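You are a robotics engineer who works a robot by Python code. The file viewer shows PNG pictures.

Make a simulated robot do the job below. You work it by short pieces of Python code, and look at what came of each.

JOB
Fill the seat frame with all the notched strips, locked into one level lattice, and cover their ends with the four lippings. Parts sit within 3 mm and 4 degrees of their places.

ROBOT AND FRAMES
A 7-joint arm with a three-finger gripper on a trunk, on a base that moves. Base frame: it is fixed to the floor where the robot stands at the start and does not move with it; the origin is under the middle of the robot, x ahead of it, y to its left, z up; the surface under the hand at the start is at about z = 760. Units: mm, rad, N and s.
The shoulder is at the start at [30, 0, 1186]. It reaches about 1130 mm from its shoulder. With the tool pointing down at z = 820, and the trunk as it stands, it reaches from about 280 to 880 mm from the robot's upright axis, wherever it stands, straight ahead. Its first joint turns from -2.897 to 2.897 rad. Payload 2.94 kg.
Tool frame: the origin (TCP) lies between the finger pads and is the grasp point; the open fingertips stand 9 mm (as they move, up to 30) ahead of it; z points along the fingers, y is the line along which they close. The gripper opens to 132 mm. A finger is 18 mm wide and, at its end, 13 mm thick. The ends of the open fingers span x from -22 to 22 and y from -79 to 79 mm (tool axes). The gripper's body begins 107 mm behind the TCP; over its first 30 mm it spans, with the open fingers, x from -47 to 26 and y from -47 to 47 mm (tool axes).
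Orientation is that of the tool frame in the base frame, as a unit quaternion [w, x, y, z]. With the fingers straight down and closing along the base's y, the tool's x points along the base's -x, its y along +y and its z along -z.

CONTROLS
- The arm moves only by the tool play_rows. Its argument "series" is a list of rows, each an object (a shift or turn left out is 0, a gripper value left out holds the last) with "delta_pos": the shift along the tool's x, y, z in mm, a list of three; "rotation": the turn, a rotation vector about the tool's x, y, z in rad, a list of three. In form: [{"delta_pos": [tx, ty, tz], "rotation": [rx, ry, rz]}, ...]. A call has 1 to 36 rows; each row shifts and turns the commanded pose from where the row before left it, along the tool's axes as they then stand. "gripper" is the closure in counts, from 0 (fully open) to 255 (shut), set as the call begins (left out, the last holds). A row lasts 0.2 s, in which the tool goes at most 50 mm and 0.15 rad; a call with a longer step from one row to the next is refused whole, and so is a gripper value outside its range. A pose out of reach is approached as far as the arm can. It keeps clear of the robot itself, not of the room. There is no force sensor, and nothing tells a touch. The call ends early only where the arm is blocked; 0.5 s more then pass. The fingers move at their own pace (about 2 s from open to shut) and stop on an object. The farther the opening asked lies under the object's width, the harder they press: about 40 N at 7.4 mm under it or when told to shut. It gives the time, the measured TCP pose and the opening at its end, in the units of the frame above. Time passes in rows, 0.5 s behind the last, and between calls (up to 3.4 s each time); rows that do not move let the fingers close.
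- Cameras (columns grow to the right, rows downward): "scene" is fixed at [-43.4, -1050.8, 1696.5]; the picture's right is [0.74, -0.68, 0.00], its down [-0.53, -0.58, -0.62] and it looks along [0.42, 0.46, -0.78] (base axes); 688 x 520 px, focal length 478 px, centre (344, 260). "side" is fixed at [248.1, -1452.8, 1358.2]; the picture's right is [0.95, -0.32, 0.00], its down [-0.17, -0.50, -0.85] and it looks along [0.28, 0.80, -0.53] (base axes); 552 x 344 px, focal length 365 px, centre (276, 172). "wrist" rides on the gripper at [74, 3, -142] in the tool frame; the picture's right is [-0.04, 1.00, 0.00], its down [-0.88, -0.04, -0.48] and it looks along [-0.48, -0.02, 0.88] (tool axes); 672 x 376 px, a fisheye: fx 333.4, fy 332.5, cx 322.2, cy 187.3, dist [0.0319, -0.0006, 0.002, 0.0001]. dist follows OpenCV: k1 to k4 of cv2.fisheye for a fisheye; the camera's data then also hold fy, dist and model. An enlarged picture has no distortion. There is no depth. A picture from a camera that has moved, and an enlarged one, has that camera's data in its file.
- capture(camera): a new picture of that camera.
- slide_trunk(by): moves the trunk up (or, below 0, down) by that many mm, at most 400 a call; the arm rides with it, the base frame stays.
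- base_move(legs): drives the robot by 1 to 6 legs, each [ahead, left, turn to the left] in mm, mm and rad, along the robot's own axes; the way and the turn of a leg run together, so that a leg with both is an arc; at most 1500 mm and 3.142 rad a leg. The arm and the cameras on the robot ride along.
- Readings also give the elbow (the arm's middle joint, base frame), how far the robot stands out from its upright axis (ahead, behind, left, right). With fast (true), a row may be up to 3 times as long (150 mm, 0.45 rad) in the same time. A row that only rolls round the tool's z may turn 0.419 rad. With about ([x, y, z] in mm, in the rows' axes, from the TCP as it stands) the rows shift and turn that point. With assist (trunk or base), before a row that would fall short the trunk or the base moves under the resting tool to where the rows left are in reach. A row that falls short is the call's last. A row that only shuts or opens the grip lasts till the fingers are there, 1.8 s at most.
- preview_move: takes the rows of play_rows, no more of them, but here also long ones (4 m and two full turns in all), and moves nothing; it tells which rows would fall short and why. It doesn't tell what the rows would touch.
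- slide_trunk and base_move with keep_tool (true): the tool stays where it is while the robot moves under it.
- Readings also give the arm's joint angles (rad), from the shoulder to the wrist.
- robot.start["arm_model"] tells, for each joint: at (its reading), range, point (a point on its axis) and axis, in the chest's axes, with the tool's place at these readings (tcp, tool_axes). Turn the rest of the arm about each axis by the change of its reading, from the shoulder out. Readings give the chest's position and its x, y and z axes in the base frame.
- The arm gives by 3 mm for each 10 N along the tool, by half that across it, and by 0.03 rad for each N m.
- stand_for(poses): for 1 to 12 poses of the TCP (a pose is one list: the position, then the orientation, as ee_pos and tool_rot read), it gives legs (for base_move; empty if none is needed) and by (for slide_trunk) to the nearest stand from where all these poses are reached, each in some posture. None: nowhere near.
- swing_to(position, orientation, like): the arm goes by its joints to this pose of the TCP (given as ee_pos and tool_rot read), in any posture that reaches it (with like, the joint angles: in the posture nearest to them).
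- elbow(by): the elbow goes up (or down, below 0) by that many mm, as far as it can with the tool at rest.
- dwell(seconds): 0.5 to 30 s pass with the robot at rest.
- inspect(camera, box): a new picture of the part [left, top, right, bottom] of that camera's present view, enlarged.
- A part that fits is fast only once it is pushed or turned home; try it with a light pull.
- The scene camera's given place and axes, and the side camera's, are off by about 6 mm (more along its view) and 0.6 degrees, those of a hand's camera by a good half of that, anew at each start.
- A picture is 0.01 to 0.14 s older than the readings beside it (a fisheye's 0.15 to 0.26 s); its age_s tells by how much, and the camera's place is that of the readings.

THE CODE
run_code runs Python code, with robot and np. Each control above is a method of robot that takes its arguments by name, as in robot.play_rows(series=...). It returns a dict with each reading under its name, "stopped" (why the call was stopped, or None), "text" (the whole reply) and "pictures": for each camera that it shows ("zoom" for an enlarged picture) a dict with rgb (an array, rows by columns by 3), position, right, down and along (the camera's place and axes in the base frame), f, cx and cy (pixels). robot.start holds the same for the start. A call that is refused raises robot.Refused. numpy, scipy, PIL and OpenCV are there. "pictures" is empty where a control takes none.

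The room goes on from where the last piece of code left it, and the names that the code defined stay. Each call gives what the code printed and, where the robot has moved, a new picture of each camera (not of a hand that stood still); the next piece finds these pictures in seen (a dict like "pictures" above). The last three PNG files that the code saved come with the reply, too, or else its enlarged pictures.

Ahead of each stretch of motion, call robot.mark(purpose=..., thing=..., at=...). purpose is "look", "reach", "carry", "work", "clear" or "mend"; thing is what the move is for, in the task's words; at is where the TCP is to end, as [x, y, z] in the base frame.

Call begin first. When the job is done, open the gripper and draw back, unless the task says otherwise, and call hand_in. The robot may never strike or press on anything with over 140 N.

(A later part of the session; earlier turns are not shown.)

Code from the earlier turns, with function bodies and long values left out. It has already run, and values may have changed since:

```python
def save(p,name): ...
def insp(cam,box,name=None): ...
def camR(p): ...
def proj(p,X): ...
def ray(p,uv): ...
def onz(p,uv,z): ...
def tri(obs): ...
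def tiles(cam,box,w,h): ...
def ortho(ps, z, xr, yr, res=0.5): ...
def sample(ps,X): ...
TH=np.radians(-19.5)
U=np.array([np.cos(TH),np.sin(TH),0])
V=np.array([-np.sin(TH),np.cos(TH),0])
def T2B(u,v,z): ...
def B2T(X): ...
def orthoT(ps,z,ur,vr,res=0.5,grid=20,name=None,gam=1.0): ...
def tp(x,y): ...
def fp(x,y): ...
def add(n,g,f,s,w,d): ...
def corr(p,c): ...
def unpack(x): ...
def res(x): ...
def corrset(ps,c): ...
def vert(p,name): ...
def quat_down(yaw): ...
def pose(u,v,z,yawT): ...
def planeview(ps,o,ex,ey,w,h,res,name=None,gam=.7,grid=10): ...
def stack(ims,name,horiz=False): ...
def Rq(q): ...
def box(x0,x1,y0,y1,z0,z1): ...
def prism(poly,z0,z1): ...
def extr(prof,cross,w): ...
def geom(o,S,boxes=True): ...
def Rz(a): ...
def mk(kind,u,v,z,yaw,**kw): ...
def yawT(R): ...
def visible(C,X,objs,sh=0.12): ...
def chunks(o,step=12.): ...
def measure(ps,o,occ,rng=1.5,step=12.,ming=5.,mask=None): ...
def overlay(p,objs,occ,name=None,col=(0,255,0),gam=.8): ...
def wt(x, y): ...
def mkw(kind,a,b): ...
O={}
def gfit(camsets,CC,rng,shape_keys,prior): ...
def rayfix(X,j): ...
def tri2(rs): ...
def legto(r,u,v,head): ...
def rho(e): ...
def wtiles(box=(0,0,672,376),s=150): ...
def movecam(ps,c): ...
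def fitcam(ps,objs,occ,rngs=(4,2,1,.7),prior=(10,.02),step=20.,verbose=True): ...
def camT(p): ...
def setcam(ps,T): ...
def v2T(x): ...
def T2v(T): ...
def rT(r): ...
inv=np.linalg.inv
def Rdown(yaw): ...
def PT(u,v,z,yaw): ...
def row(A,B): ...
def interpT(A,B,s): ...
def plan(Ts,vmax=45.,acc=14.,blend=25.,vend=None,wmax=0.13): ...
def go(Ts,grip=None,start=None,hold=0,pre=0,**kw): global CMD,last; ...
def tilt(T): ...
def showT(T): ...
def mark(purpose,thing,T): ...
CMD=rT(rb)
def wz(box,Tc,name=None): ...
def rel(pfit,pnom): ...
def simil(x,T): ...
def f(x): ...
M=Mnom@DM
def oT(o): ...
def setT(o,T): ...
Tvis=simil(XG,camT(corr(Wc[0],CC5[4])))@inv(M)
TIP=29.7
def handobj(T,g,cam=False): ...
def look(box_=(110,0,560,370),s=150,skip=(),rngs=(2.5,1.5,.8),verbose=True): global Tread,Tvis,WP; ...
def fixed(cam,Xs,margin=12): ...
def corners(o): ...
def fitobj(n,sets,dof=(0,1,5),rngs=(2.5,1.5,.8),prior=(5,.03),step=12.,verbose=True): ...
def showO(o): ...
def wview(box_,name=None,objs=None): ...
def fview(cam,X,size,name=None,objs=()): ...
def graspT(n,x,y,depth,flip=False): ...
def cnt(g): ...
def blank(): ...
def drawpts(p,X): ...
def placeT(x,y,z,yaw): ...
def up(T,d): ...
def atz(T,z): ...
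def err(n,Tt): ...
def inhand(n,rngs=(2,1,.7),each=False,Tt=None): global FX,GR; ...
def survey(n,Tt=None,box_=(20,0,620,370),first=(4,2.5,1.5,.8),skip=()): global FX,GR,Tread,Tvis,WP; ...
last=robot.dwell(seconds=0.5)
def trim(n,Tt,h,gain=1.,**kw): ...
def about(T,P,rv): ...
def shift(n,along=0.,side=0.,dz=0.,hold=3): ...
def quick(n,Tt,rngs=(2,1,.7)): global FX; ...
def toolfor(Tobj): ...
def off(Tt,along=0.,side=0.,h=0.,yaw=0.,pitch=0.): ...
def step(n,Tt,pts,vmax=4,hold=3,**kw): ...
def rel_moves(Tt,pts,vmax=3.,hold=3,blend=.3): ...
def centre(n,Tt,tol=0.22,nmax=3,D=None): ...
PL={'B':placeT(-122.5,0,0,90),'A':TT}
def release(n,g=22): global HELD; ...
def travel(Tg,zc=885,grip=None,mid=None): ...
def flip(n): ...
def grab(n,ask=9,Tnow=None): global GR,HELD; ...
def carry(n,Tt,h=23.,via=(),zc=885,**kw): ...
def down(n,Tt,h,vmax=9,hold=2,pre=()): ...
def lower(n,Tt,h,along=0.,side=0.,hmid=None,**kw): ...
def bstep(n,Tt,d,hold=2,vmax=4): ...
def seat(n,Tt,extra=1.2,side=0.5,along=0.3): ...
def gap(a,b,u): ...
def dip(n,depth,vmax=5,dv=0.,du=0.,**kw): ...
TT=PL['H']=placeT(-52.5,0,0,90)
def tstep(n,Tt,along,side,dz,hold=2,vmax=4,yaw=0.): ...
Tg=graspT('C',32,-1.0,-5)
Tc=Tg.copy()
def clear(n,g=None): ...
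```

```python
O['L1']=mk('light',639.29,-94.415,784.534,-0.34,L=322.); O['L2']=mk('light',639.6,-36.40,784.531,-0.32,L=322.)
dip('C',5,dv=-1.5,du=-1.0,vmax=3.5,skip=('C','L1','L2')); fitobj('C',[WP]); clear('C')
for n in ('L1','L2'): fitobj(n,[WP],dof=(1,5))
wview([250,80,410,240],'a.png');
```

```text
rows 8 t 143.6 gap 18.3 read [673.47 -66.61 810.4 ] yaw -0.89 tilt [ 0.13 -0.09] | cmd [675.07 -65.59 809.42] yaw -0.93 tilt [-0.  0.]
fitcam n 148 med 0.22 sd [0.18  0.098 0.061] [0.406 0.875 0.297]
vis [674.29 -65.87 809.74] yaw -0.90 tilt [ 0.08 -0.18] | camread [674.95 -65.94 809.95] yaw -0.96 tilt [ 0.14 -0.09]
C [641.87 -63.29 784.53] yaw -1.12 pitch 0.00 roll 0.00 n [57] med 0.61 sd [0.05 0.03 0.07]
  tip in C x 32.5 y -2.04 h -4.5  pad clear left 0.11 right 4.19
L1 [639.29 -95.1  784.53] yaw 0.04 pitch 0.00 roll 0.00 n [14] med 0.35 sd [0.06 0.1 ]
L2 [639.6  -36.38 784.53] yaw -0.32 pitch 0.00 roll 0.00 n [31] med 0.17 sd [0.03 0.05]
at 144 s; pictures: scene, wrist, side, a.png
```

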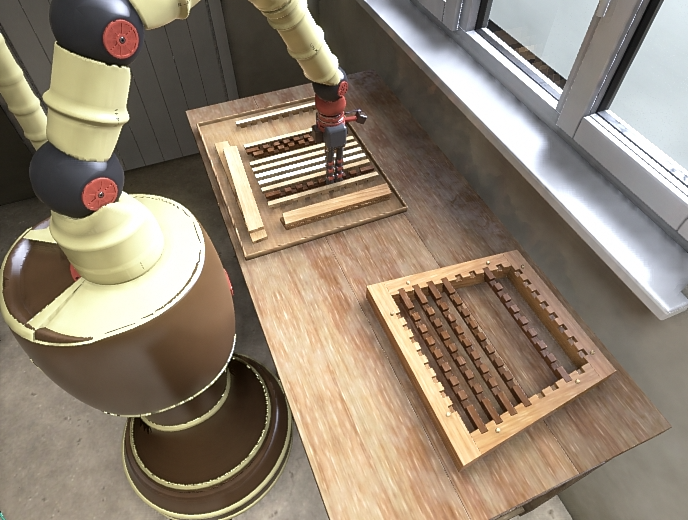

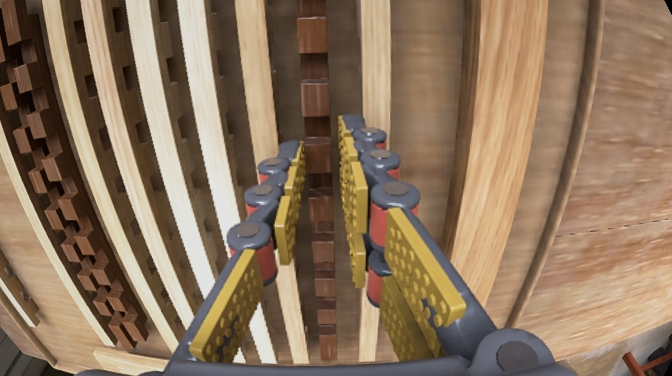

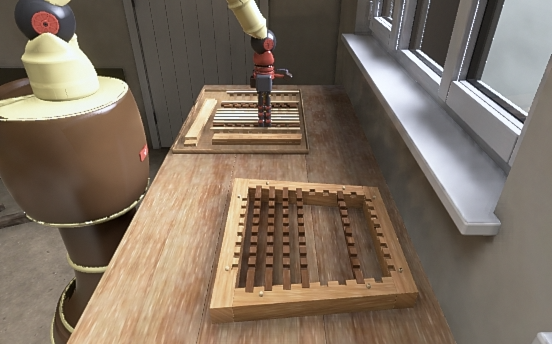

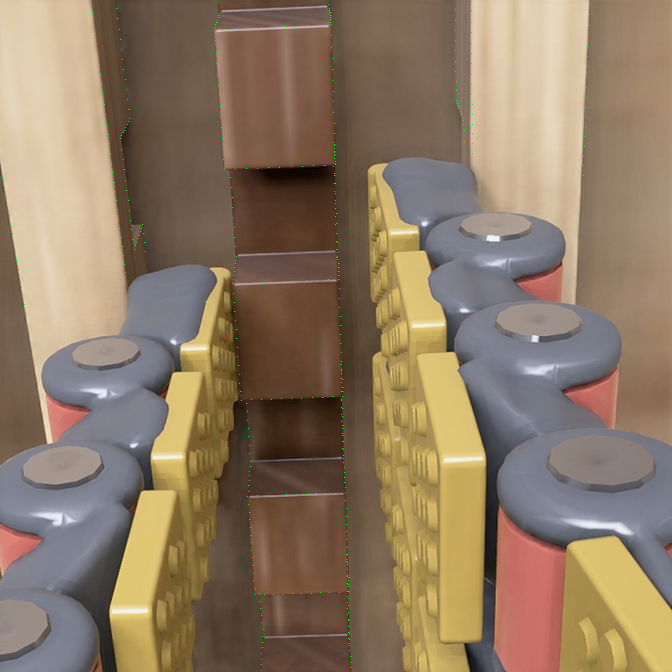

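```python
go([up(CMD,-7)],vmax=4,acc=4); Tn=up(Tvis,-7)
TT=PL['C']=placeT(17.5,0,0,90)
mark('carry','notched strip (dark, row 5)',up(TT,18))
g=grab('C',Tnow=Tn)
def carry(n,Tt,h=23.,via=(),zc=885,**kw):
    Th=up(toolfor(Tt),h-1.5); Th[:3,3]+=0.4*U
    Ts=[atz(CMD,zc-15)]+list(via)+[atz(Th,max(zc,Th[2,3]+25)),Th]
    go(Ts,blend=35,hold=5,acc=11); return survey(n,Tt,**kw)
if 12<g<16:
    carry('C',TT,h=23)
blank()
```

```text
rows 4 t 144.6 gap 17.8 read [673.79 -65.44 805.2 ] yaw -0.89 tilt [ 0.24 -0.08] | cmd [675.07 -65.59 802.42] yaw -0.93 tilt [-0.  0.]
rows 2 t 145.8 gap 13.8 read [674.05 -65.56 803.7 ] yaw -0.89 tilt [ 0.26 -0.19] | cmd [675.07 -65.59 802.42] yaw -0.93 tilt [-0.  0.]
rows 27 t 151.9 gap 13.8 read [ 811.2  -692.22  843.6 ] yaw -90.29 tilt [-0.16 -0.03] | cmd [ 809.98 -693.01  843.02] yaw -90.42 tilt [-0.   -0.09]
fixed cams only:  C err: along -0.69  side -0.26 / -2.66  up 20.93 / 21.29  roll 0.41
fitcam n 397 med 0.35 sd [0.05  0.045 0.026] [0.223 0.195 0.106]
vis [ 810.6  -694.28  842.88] yaw -90.46 tilt [-0.27 -0.1 ] | camread [ 811.48 -693.46  843.44] yaw -90.38 tilt [-0.21 -0.06]
C [ 811.11 -661.41  824.71] yaw 89.18 pitch 0.11 roll 0.30 n [24, 81, 40] med 0.43 sd [0.05 0.03 0.07 0.09 0.09 0.04]
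  GR [-32.91  -0.32  18.12] [-6.2 -3.6 -0.6]
  C err: along -0.84  side -0.18 / -2.39  up 21.09 / 21.70  roll 0.30
at 152 s; pictures: scene, wrist, side, z.png
```

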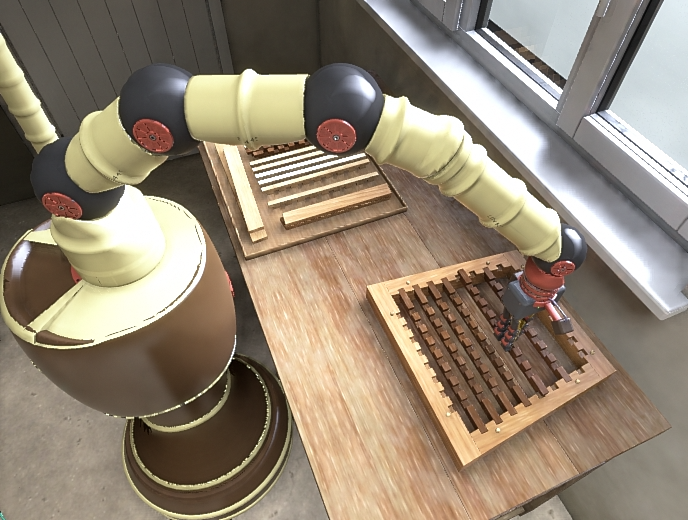

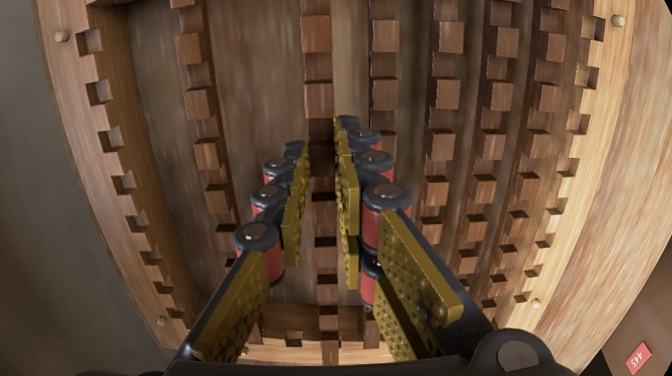

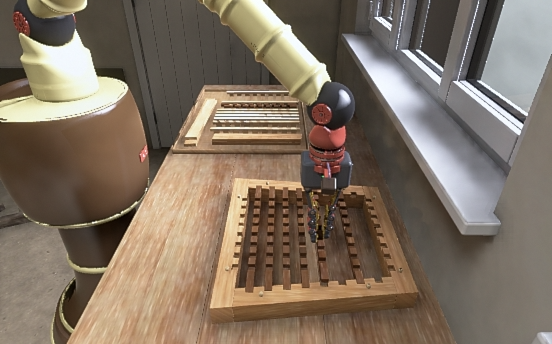

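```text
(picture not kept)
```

```python
def errs(n,Tt):
    D=inv(Tt)@oT(O[n]); return D[0,3],D[1,3],D[2,3],np.degrees(np.arctan2(D[1,0],D[0,0])),np.degrees(np.arcsin(D[2,0]))
def fix(n,Tt,h,along=0.,side=0.,pitch=0.,vmax=5,hold=3):
    a,s_,z,yw,pt=errs(n,Tt); dy=-yw if abs(yw)>0.24 else 0.; dp=pitch-pt if abs(pitch-pt)>0.35 else 0.
    da=along-a; ds=side-s_; dz=h-z
    rel_moves(Tt,[(da,ds,dz*.25,dy,dp),(da,ds,dz,dy,dp)],vmax=vmax,hold=hold,blend=1)
    setT(O[n],off(Tt,along,side,h,yw+dy,pt+dp)); return quick(n,Tt,rngs=(3,1.5,.7))
fix('C',TT,12.5,along=0.1); blank()
```

```text
rows 7 t 153.4 gap 13.8 read [ 808.33 -691.33  835.6 ] yaw -89.88 tilt [ 0.28 -0.2 ] | cmd [ 808.92 -692.06  834.13] yaw -90.02 tilt [-0.   -0.09]
  C err: along 1.28  side 0.77 / 1.25  up 12.85 / 12.52  roll -0.03
at 153 s; pictures: scene, wrist, side, z.png
```

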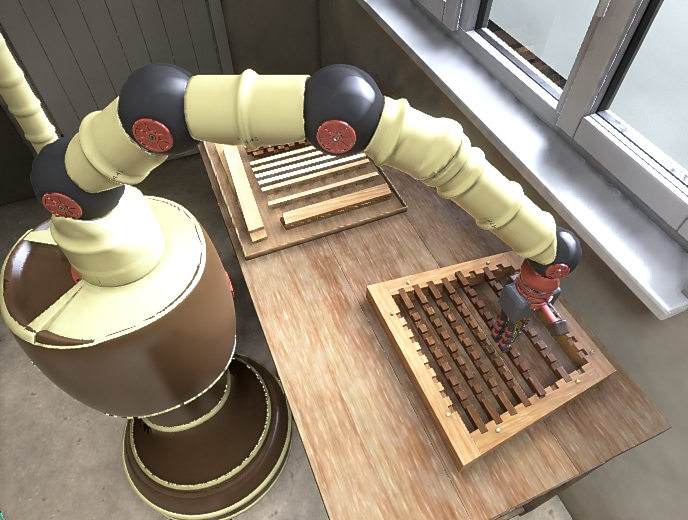

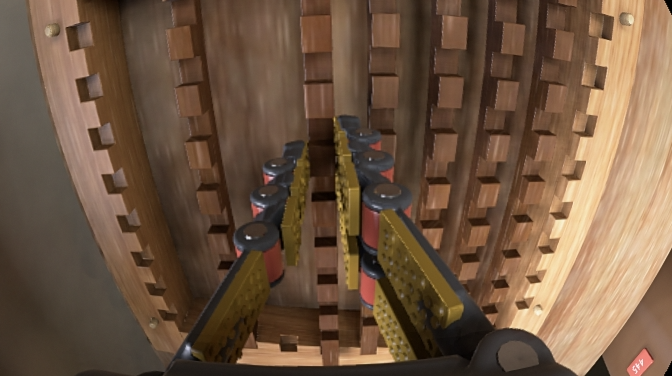

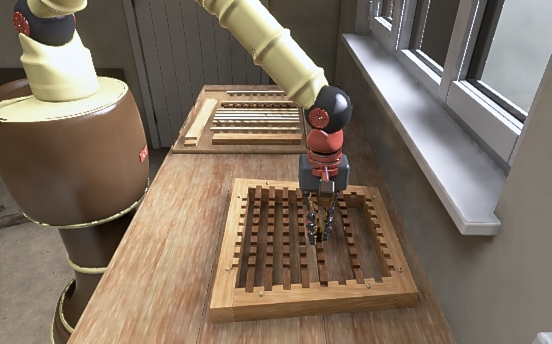

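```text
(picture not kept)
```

```python
tstep('C',TT,-0.9,-0.8,-1.0,hold=3); blank()
```

```text
rows 5 t 154.5 gap 13.8 read [ 809.63 -693.2   833.3 ] yaw -89.88 tilt [ 0.28 -0.2 ] | cmd [ 809.72 -692.97  833.13] yaw -90.02 tilt [-0.   -0.09]
  C err: along -0.08  side 0.15 / 0.71  up 10.99 / 10.70  roll 0.30
at 155 s; pictures: scene, wrist, side, z.png
```

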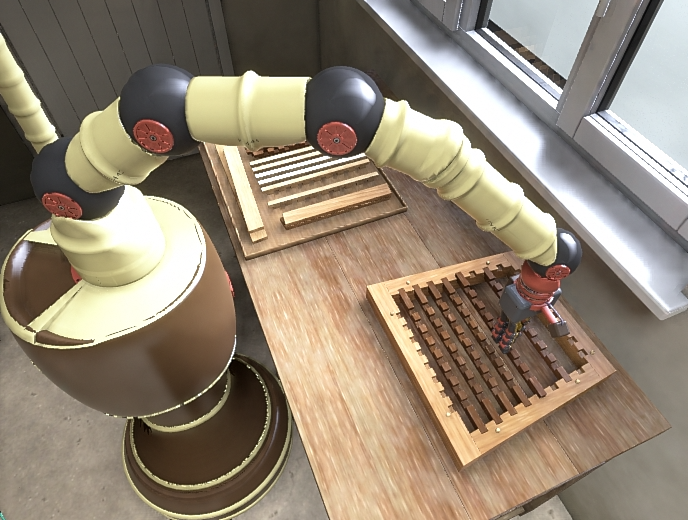

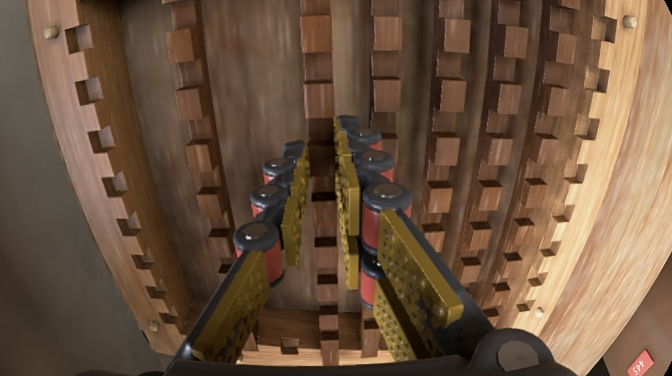

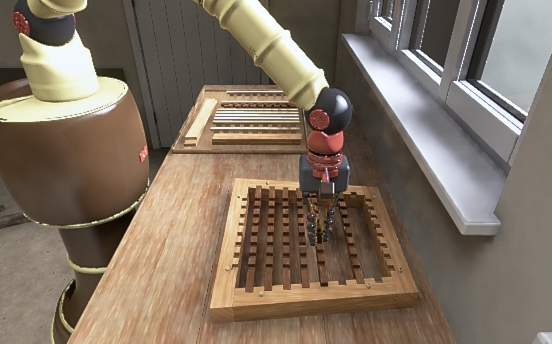

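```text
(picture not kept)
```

```python
tstep('C',TT,0,-0.3,-4.5,vmax=3); blank()
```

```text
rows 5 t 155.6 gap 13.8 read [ 809.42 -693.8   829.7 ] yaw -90.04 tilt [ 0.28 -0.2 ] | cmd [ 810.02 -692.97  828.63] yaw -90.02 tilt [-0.   -0.09]
  C err: along -0.61  side 0.08 / 0.50  up 6.57 / 6.54  roll -0.01
at 156 s; pictures: scene, wrist, side, z.png
```

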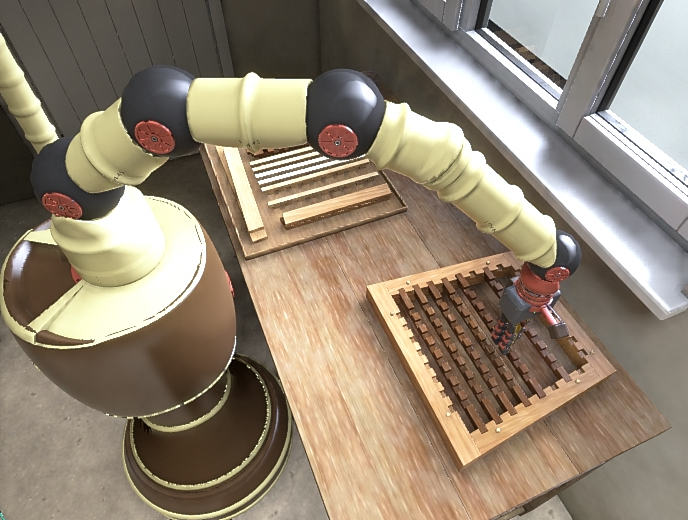

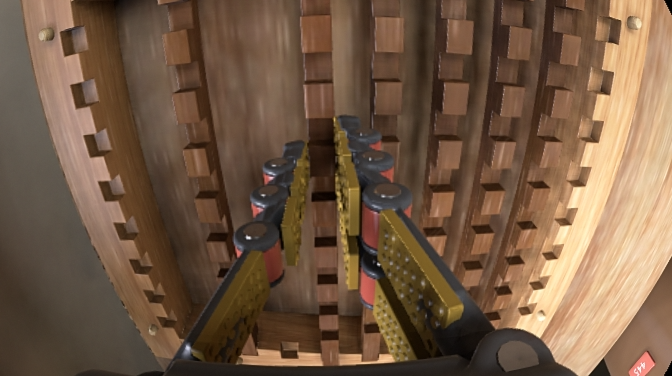

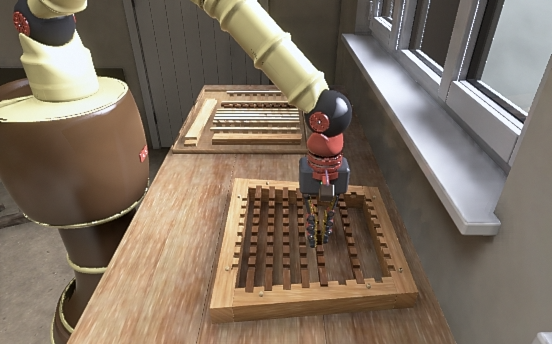

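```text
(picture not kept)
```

```python
seat('C',TT,side=0.1,along=1.1); blank()
```

```text
rows 6 t 156.9 gap 13.8 read [ 808.69 -689.93  823.2 ] yaw -90.04 tilt [ 0.28 -0.2 ] | cmd [ 809.92 -691.87  820.87] yaw -90.02 tilt [-0.   -0.09]
  C err: along 0.44  side 0.13 / 0.59  up 0.16 / 0.47  roll -0.05
at 157 s; pictures: scene, wrist, side, z.png
```

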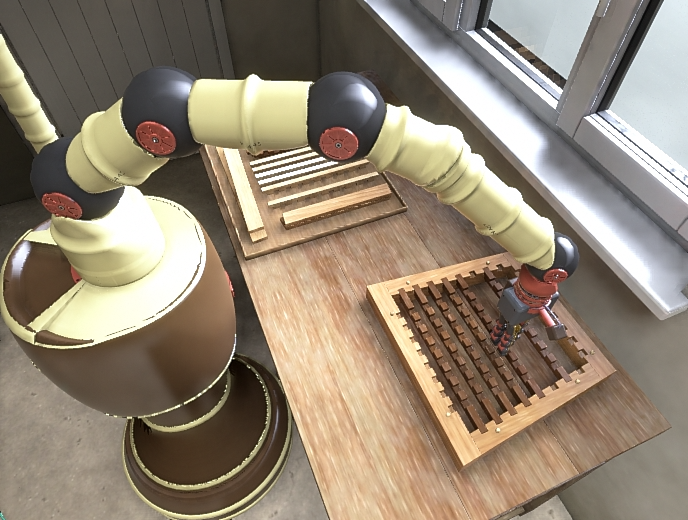

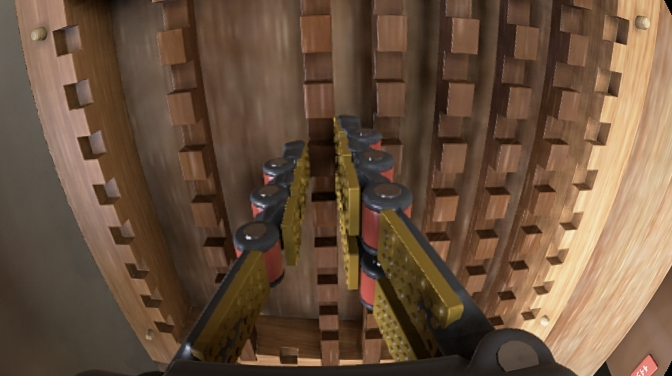

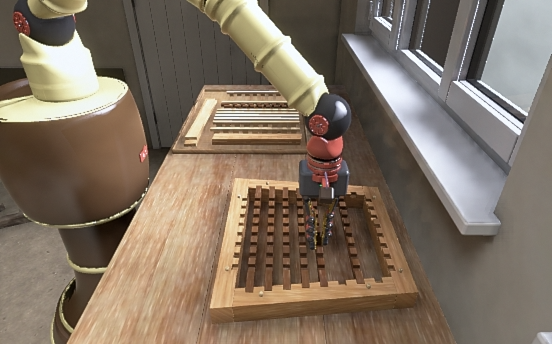

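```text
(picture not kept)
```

```python
release('C',20)
Tg=graspT('E',0,-3.5,-5); Tc=Tg.copy(); Tc[:3,3]+=1.5*U; Tc[2,3]+=1
mark('reach','notched strip (dark, row 8)',graspT('E',0,-3.5,0))
go([up(CMD,45)],vmax=30)
go([atz(PT(740,-450,0,-65),885),atz(Tc,880),Tc],grip=255,blend=40,hold=5)
look(); print('target',showT(Tg))
quick('C',PL['C'])
for n in ('E','D'): fitobj(n,[WP])
clear('E'); wview([250,80,410,240],'a.png'); fview('side',Tvis[:3,3]-[0,0,25],60,'b.png'); fview('scene',Tvis[:3,3]-[0,0,25],60,'c.png');
```

```text
rows 2 t 158.1 gap 20.5 read [ 808.82 -692.11  823.1 ] yaw -90.04 tilt [ 0.09 -0.07] | cmd [ 809.92 -691.87  820.87] yaw -90.02 tilt [-0.   -0.09]
rows 5 t 159.6 gap 20.5 read [ 810.84 -691.82  866.3 ] yaw -90.04 tilt [ 0.25 -0.04] | cmd [ 809.92 -691.87  865.87] yaw -90.02 tilt [-0.   -0.09]
rows 29 t 166.0 gap 0.0 read [647.6  113.38 819.9 ] yaw -0.20 tilt [0.34 0.06] | cmd [650.41 113.61 820.22] yaw -0.16 tilt [0. 0.]
fitcam n 209 med 0.62 sd [0.09  0.068 0.062] [0.314 0.454 0.231]
vis [648.64 115.26 820.52] yaw -0.30 tilt [-0.05 -0.16] | camread [649.45 114.77 820.82] yaw -0.28 tilt [ 0.32 -0.09]
target [648.91 113.61 819.22] yaw -0.16 tilt [0. 0.]
  C err: along 0.58  side 0.30 / 0.46  up 0.08 / 0.20  roll 0.28
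E [649.13 117.05 784.52] yaw -0.19 pitch 0.00 roll 0.00 n [13] med 0.29 sd [0.08 0.06 0.14]
D [640.83 137.56 784.52] yaw -0.42 pitch 0.00 roll 0.00 n [26] med 0.25 sd [0.06 0.04 0.09]
  tip in E x -0.5 y -1.88 h 6.3  pad clear left -8.88 right -5.12
at 166 s; pictures: scene, wrist, side, a.png, b.png, c.png
```

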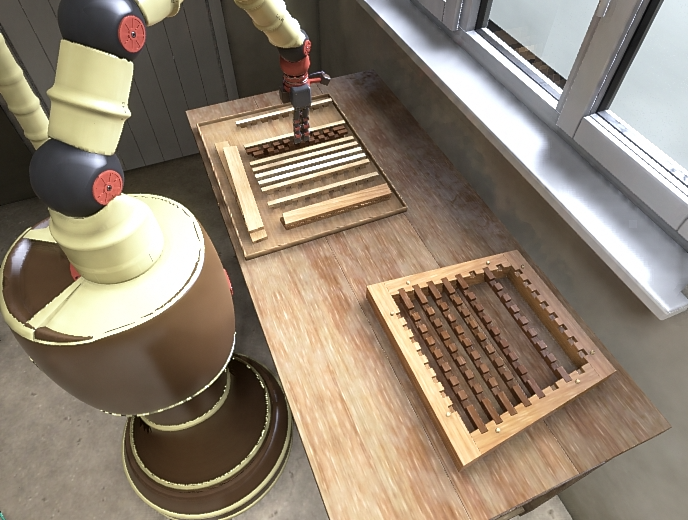

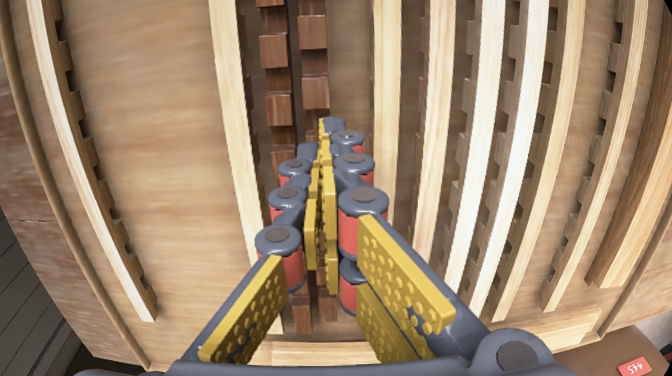

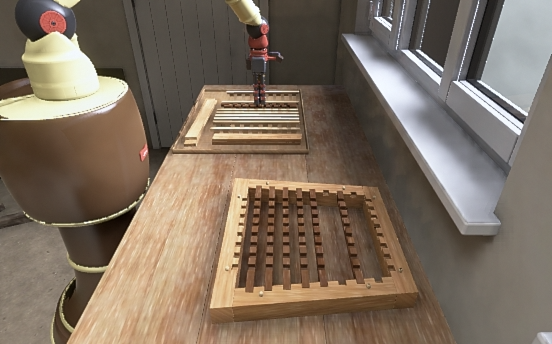

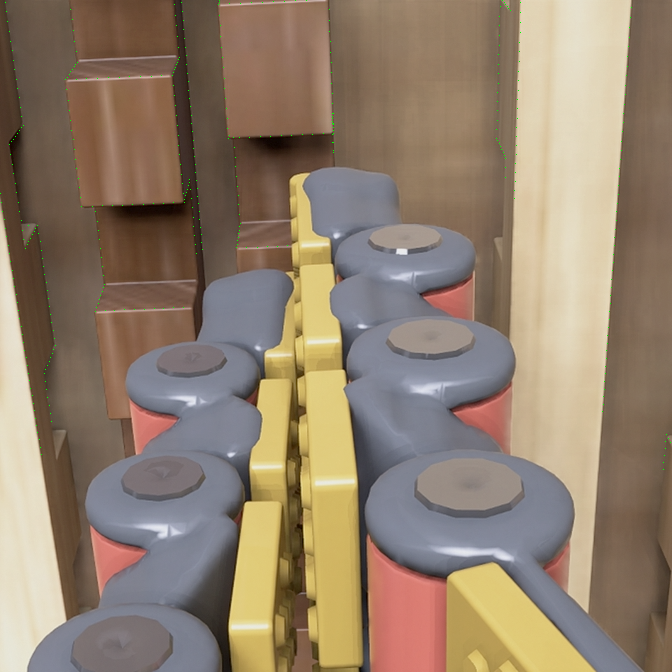

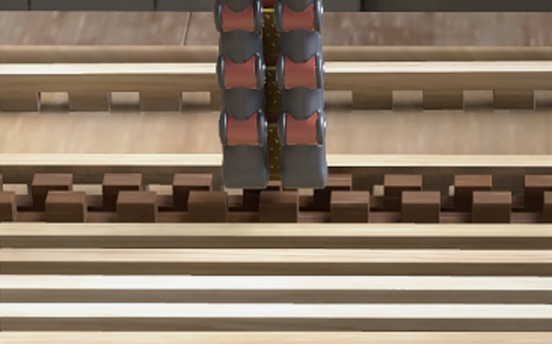

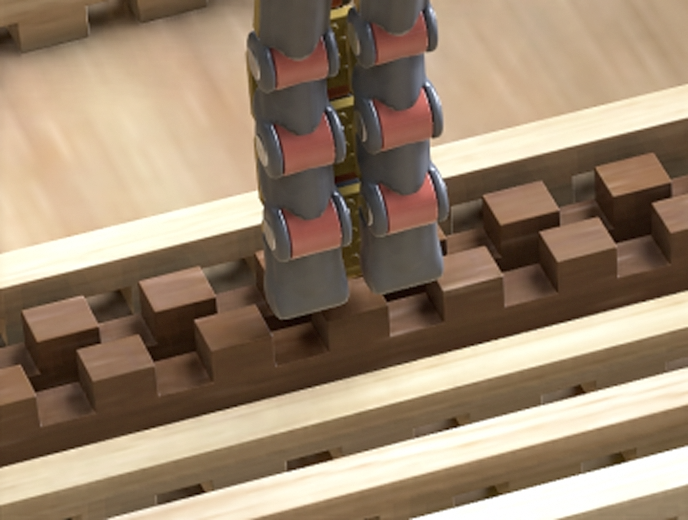

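```python
mark('work','notched strip (dark, row 8)',graspT('E',0,-12,0))
T1=up(CMD,-9.); T1[:3,3]-=1.0*V; T2=T1.copy(); T2[:3,3]-=5*V
go([T1,T2],vmax=3,acc=4,blend=0.5,hold=3)
look(skip=('E','D'))
keep=oT(O['E']); O['E']['t']-=3*V
fitobj('E',[WP,fixed('scene',corners(O['E']))],dof=range(6),rngs=(4,3,2,1),prior=(5,.2)); fitobj('D',[WP])
wview([250,0,410,160],'a.png'); fview('scene',O['E']['t']-100*U,60,'b.png');
```

```text
rows 9 t 167.9 gap 0.0 read [647.84 107.31 812.2 ] yaw -0.20 tilt [0.34 0.06] | cmd [650.41 107.61 811.22] yaw -0.16 tilt [0. 0.]
fitcam n 166 med 0.72 sd [0.093 0.072 0.068] [0.331 0.461 0.266]
vis [649.51 108.1  811.99] yaw -0.33 tilt [-0.06 -0.18] | camread [648.94 108.12 812.49] yaw -0.33 tilt [ 0.27 -0.09]
E [648.98 116.95 784.56] yaw -0.21 pitch -0.04 roll 0.27 n [20, 83] med 0.41 sd [0.05 0.07 0.07 0.17 0.14 0.14]
D [640.94 137.56 784.52] yaw -0.46 pitch 0.00 roll 0.00 n [24] med 0.21 sd [0.06 0.09 0.25]
at 168 s; pictures: scene, wrist, side, a.png, b.png
```

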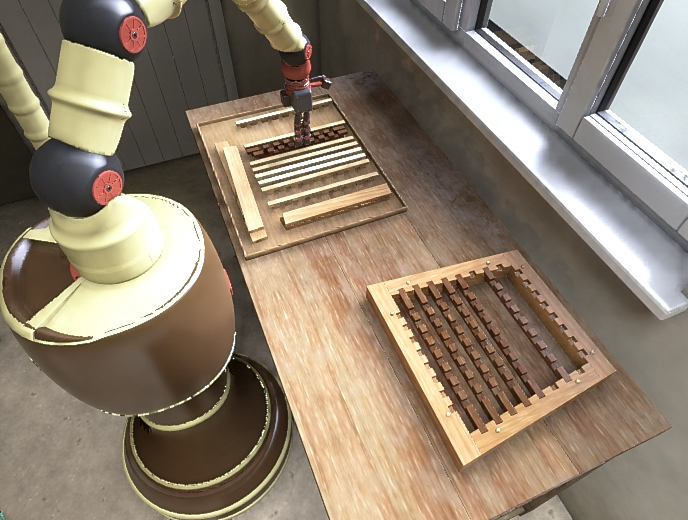

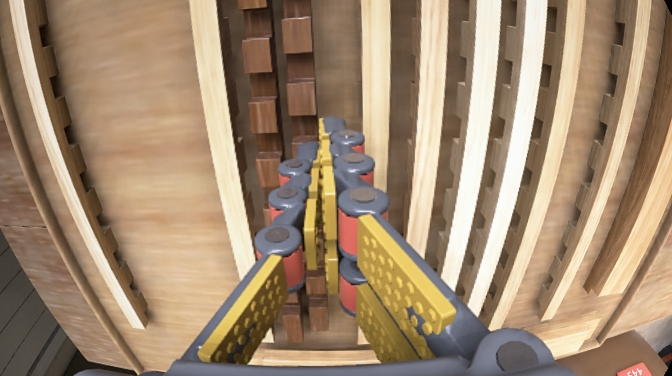

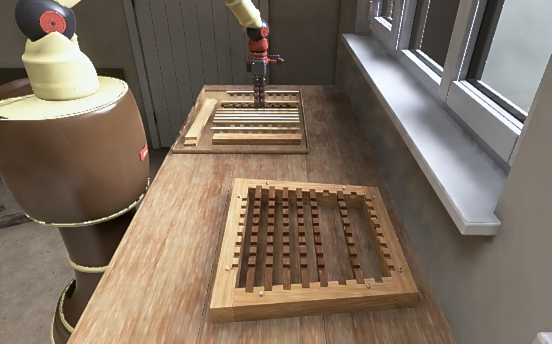

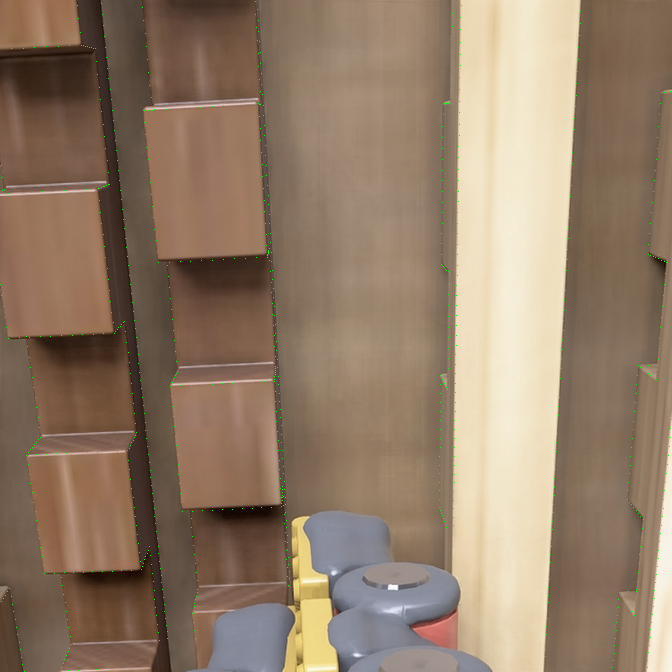

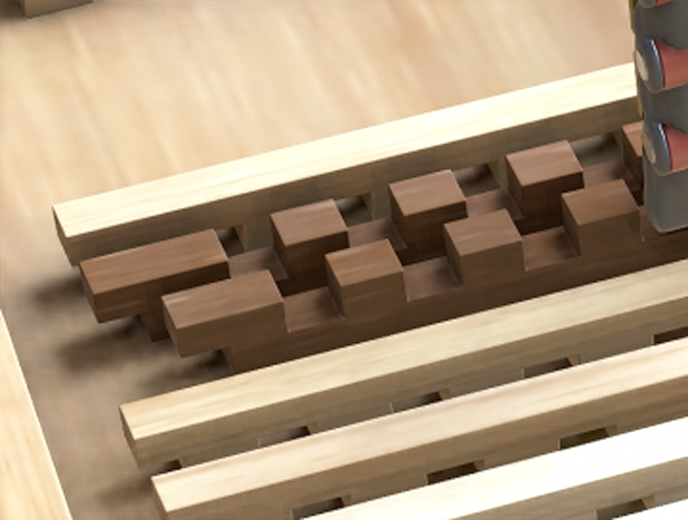

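```python
pt_=setcam([insp('wrist',[250,80,410,240])],M)[0]
def onx(uv,x):
    d=ray(pt_,np.array(uv,float)); return pt_['position']+d*(x-pt_['position'][0])/d[0]
for nm,a,b in (('21',(94,353),(507,224)),('14',(126,354),(474,228)),('0',(191,358),(405,238))): print(nm,onx(a,9.4),onx(b,23.4))
save(pt_,'a.png')
X=Tvis[:3,3]-[0,0,25]
a=fview('side',X,45); b=fview('scene',X,45); stack([a,b],'b.png',True)
```

```text
21 [  9.4   -23.45    1.834] [23.4   22.849 -0.212]
14 [  9.4   -19.707   1.201] [23.4   19.248 -1.036]
0 [  9.4   -12.159  -0.602] [23.4   11.788 -3.24 ]
at 168 s; pictures: a.png, b.png
```

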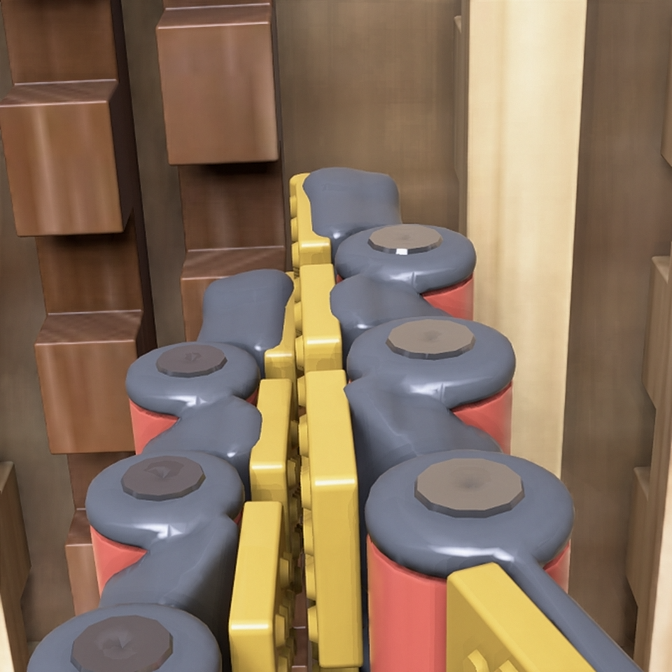

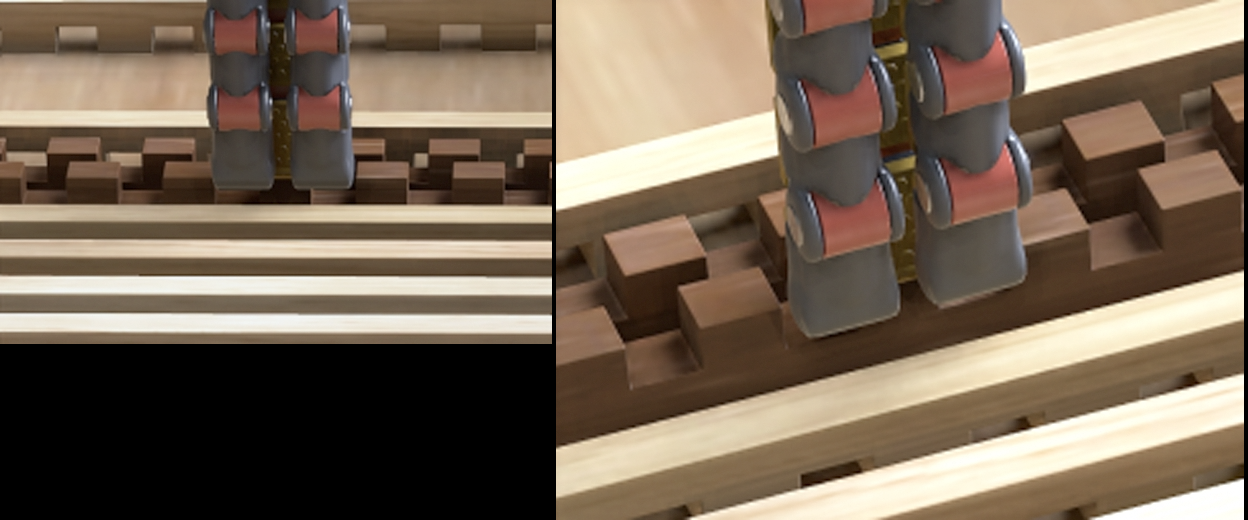

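```python
mark('mend','notched strip (dark, row 8)',graspT('E',0,-9,2))
T0=up(CMD,1.); T0[:3,3]+=6.5*V; T1=up(T0,-3.2); T2=T1.copy(); T2[:3,3]-=5*V
go([T0,T1,T2],vmax=3,acc=4,blend=[1,0.3],hold=3)
look(skip=('E','D'))
O['E']['t']-=3*V
fitobj('E',[WP,fixed('scene',corners(O['E']))],dof=range(6),rngs=(4,3,2,1),prior=(5,.2)); fitobj('D',[WP])
wview([250,0,410,160],'a.png'); fview('scene',O['E']['t']-100*U,60,'b.png');
```

```text
rows 9 t 169.8 gap 0.0 read [650.39 109.38 812.5 ] yaw -0.20 tilt [0.32 0.17] | cmd [650.41 109.11 809.02] yaw -0.16 tilt [0. 0.]
fitcam n 162 med 0.70 sd [0.096 0.075 0.067] [0.345 0.476 0.271]
vis [650.48 109.96 811.9 ] yaw -0.32 tilt [-0.01  0.05] | camread [651.54 110.44 812.28] yaw -0.34 tilt [0.45 0.15]
E [649.88 113.99 784.37] yaw -0.28 pitch 0.08 roll 0.10 n [17, 56] med 0.32 sd [0.05 0.07 0.08 0.17 0.13 0.11]
D [640.95 137.56 784.52] yaw -0.45 pitch 0.00 roll 0.00 n [25] med 0.19 sd [0.06 0.09 0.23]
at 170 s; pictures: scene, wrist, side, a.png, b.png
```

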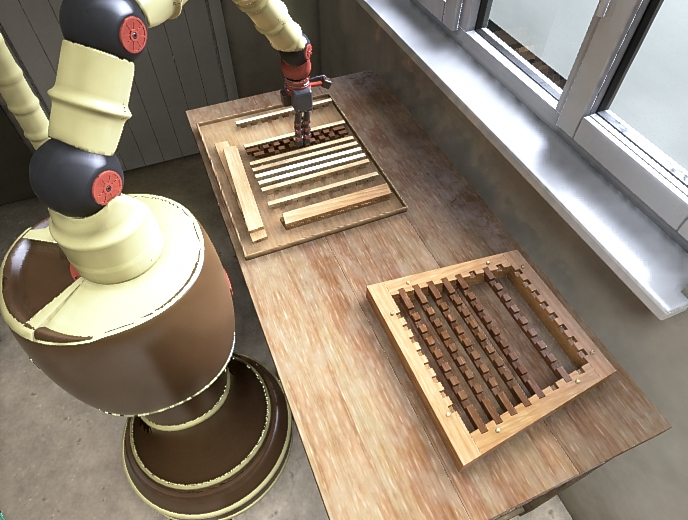

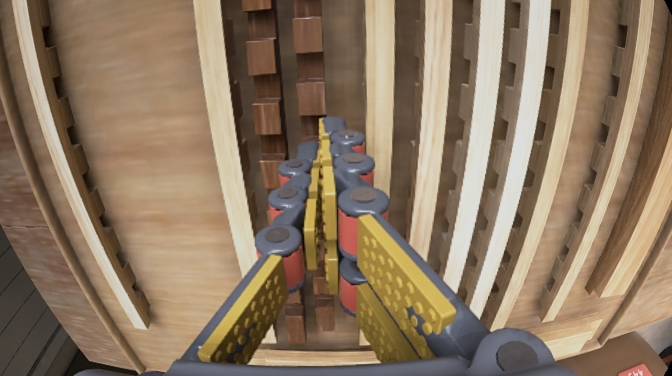

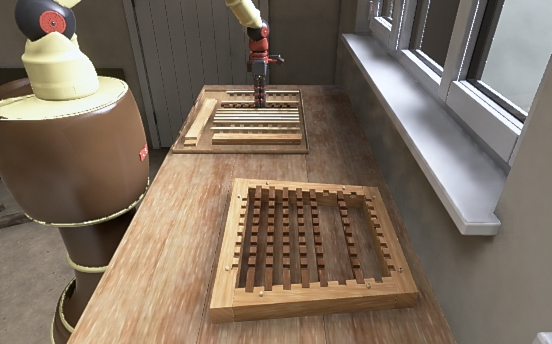

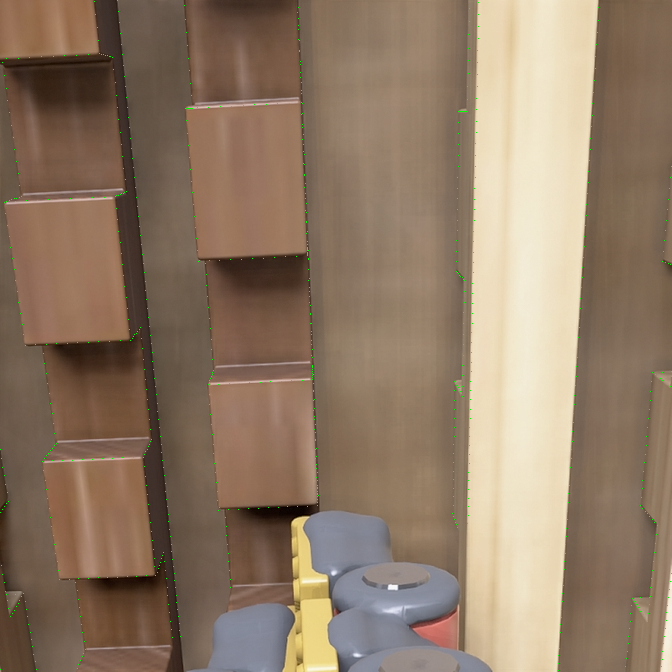

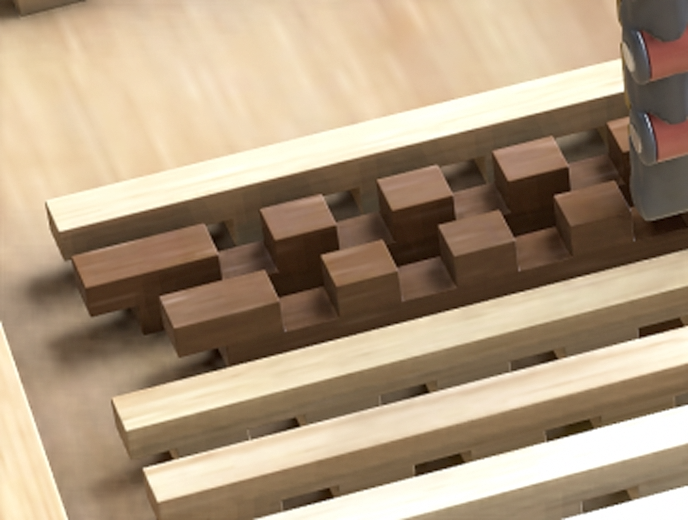

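```python
mark('work','notched strip (dark, row 8)',graspT('E',0,-9,2))
T2=CMD.copy(); T2[:3,3]-=5.5*V; T3=up(T2,7); T4=up(T2,10); T4[:3,3]+=3.2*V-0.5*U
go([T2,T3,T4],vmax=3.5,acc=4,blend=[0.2,2])
mark('reach','notched strip (dark, row 8)',graspT('E',0,-5.5,12))
go([],grip=cnt(17),hold=3)
O['E']['t']-=5.5*V; O['E']['t'][2]=784.52; O['E']['R']=Rz(TH+np.radians(-.28))
look(skip=('E','D'))
fitobj('E',[WP,fixed('scene',corners(O['E']))],rngs=(4,3,2,1)); fitobj('D',[WP]); fitobj('L6',[WP],dof=(1,5))
print(gap('E','D',650),gap('E','L6',650)); clear('E')
wview([250,80,410,240],'a.png');
```

```text
rows 6 t 171.3 gap 0.0 read [649.87 108.45 819.4 ] yaw -0.31 tilt [ 0.25 -0.07] | cmd [649.91 106.81 819.02] yaw -0.16 tilt [0. 0.]
rows 3 t 172.4 gap 16.8 read [650.34 108.62 819.3 ] yaw -0.31 tilt [ 0.13 -0.09] | cmd [649.91 106.81 819.02] yaw -0.16 tilt [0. 0.]
fitcam n 165 med 0.73 sd [0.094 0.075 0.067] [0.333 0.45  0.245]
vis [649.94 108.14 819.82] yaw -0.32 tilt [-0.11 -0.3 ] | camread [650.25 108.58 818.93] yaw -0.33 tilt [ 0.31 -0.12]
E [649.71 107.85 784.52] yaw -1.46 pitch 0.00 roll 0.00 n [42, 63] med 0.58 sd [0.04 0.04 0.07]
D [641.   137.6  784.52] yaw -0.45 pitch 0.00 roll 0.00 n [36] med 0.40 sd [0.06 0.03 0.06]
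L6 [640.26  79.59 784.52] yaw -0.33 pitch 0.00 roll 0.00 n [15] med 0.17 sd [0.05 0.1 ]
15.686819382621948 14.306445492684631
  tip in E x 0.2 y 0.14 h 5.6  pad clear left 1.54 right 1.26
at 172 s; pictures: scene, wrist, side, a.png
```

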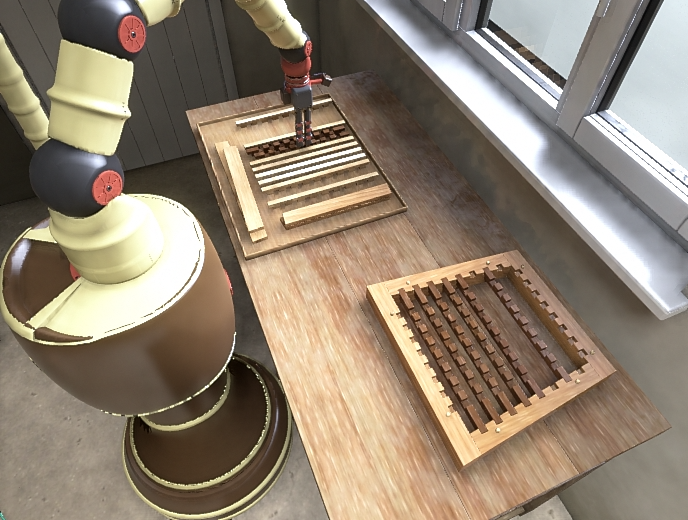

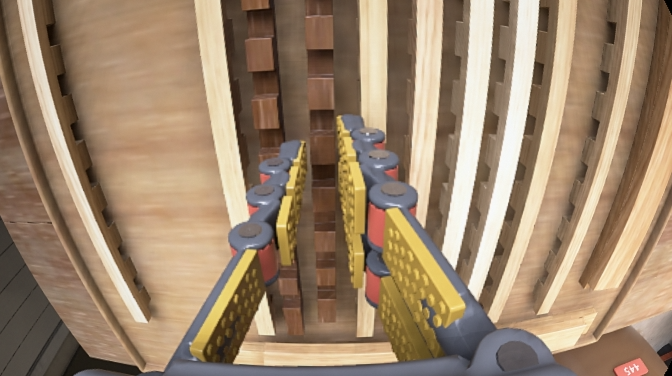

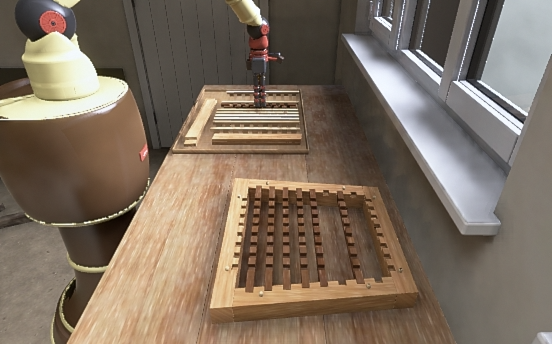

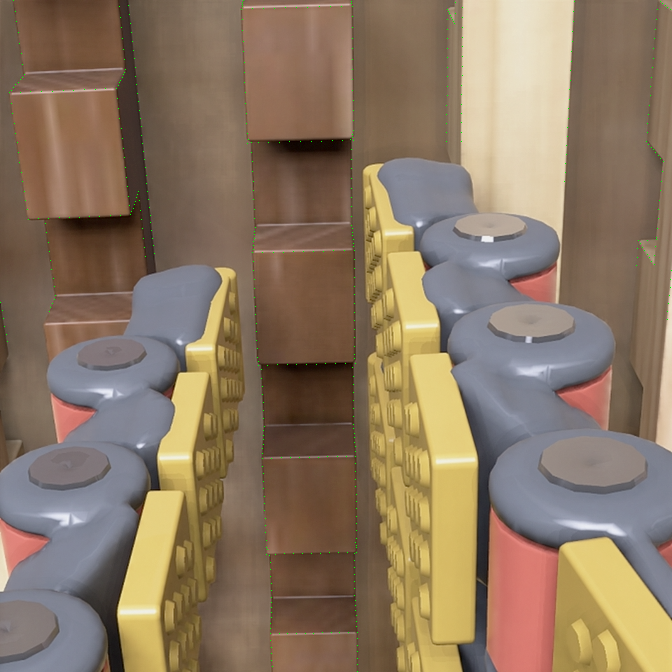

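```python
dip('E',12,vmax=3.5,skip=('E','D','L6')); fitobj('E',[WP]); clear('E');
```

```text
rows 9 t 174.3 gap 16.8 read [650.58 107.64 804.4 ] yaw -0.31 tilt [ 0.28 -0.3 ] | cmd [649.91 106.81 801.42] yaw -0.16 tilt [0. 0.]
fitcam n 140 med 0.68 sd [0.096 0.077 0.069] [0.351 0.506 0.263]
vis [650.65 108.   804.74] yaw -0.37 tilt [-0.08 -0.3 ] | camread [650.88 109.01 804.73] yaw -0.34 tilt [ 0.24 -0.11]
E [649.73 107.85 784.52] yaw -1.49 pitch 0.00 roll 0.00 n [41] med 0.67 sd [0.06 0.04 0.08]
  tip in E x 0.9 y 0.02 h -9.5  pad clear left 1.42 right 1.38
at 174 s; pictures: scene, wrist, side, a.png
```

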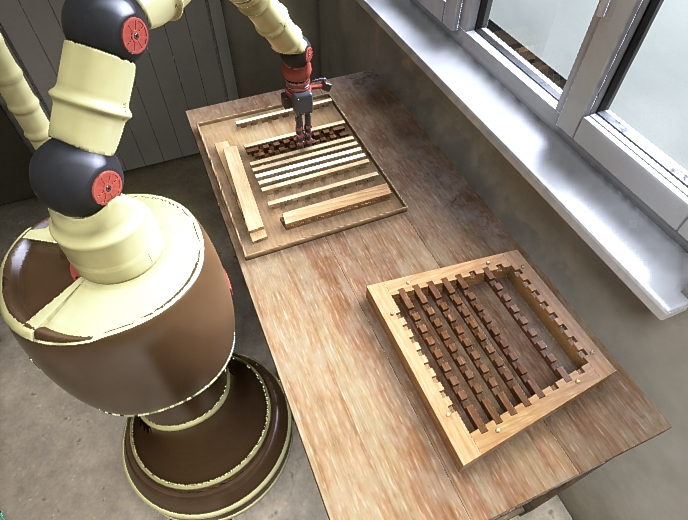

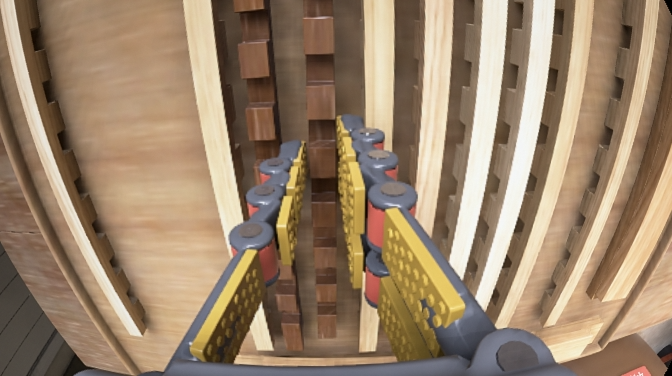

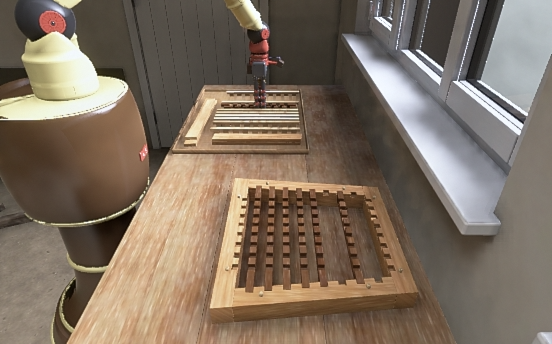

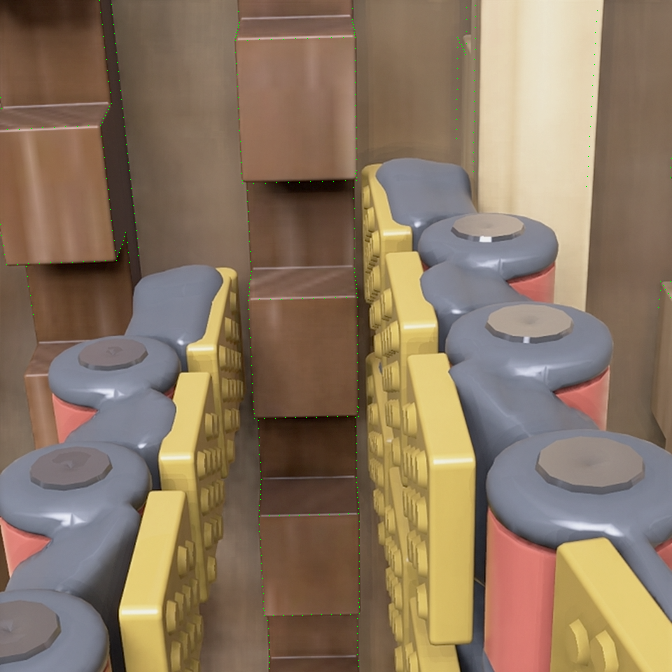

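```python
TT=PL['E']=placeT(122.5,0,0,90)
mark('carry','notched strip (dark, row 8)',up(TT,20))
g=grab('E')
if 12<g<16: carry('E',TT,h=22)
blank()
```

```text
rows 2 t 175.6 gap 14.0 read [650.15 107.38 803.9 ] yaw -0.31 tilt [ 0.28 -0.3 ] | cmd [649.91 106.81 801.42] yaw -0.16 tilt [0. 0.]
rows 30 t 182.4 gap 14.0 read [ 916.63 -660.72  845.5 ] yaw -90.04 tilt [0.13 0.19] | cmd [ 915.21 -662.25  844.04] yaw -90.42 tilt [0.   0.07]
fixed cams only:  E err: along 0.16  side -1.36 / -0.95  up 22.93 / 24.17  roll 0.02
fitcam n 416 med 0.41 sd [0.067 0.048 0.044] [0.189 0.272 0.146]
vis [ 916.53 -662.69  844.72] yaw -90.13 tilt [0.13 0.05] | camread [ 915.71 -661.8   845.94] yaw -90.08 tilt [ 0.19 -0.01]
E [ 916.4  -660.96  826.32] yaw 89.56 pitch 0.13 roll 0.34 n [25, 77, 46] med 0.42 sd [0.05 0.04 0.07 0.11 0.09 0.05]
  GR [-1.72  0.18 18.4 ] [-5.5 -1.4 -8.2]
  E err: along 0.38  side -1.53 / -1.62  up 22.66 / 23.34  roll 0.34
at 182 s; pictures: scene, wrist, side, z.png
```

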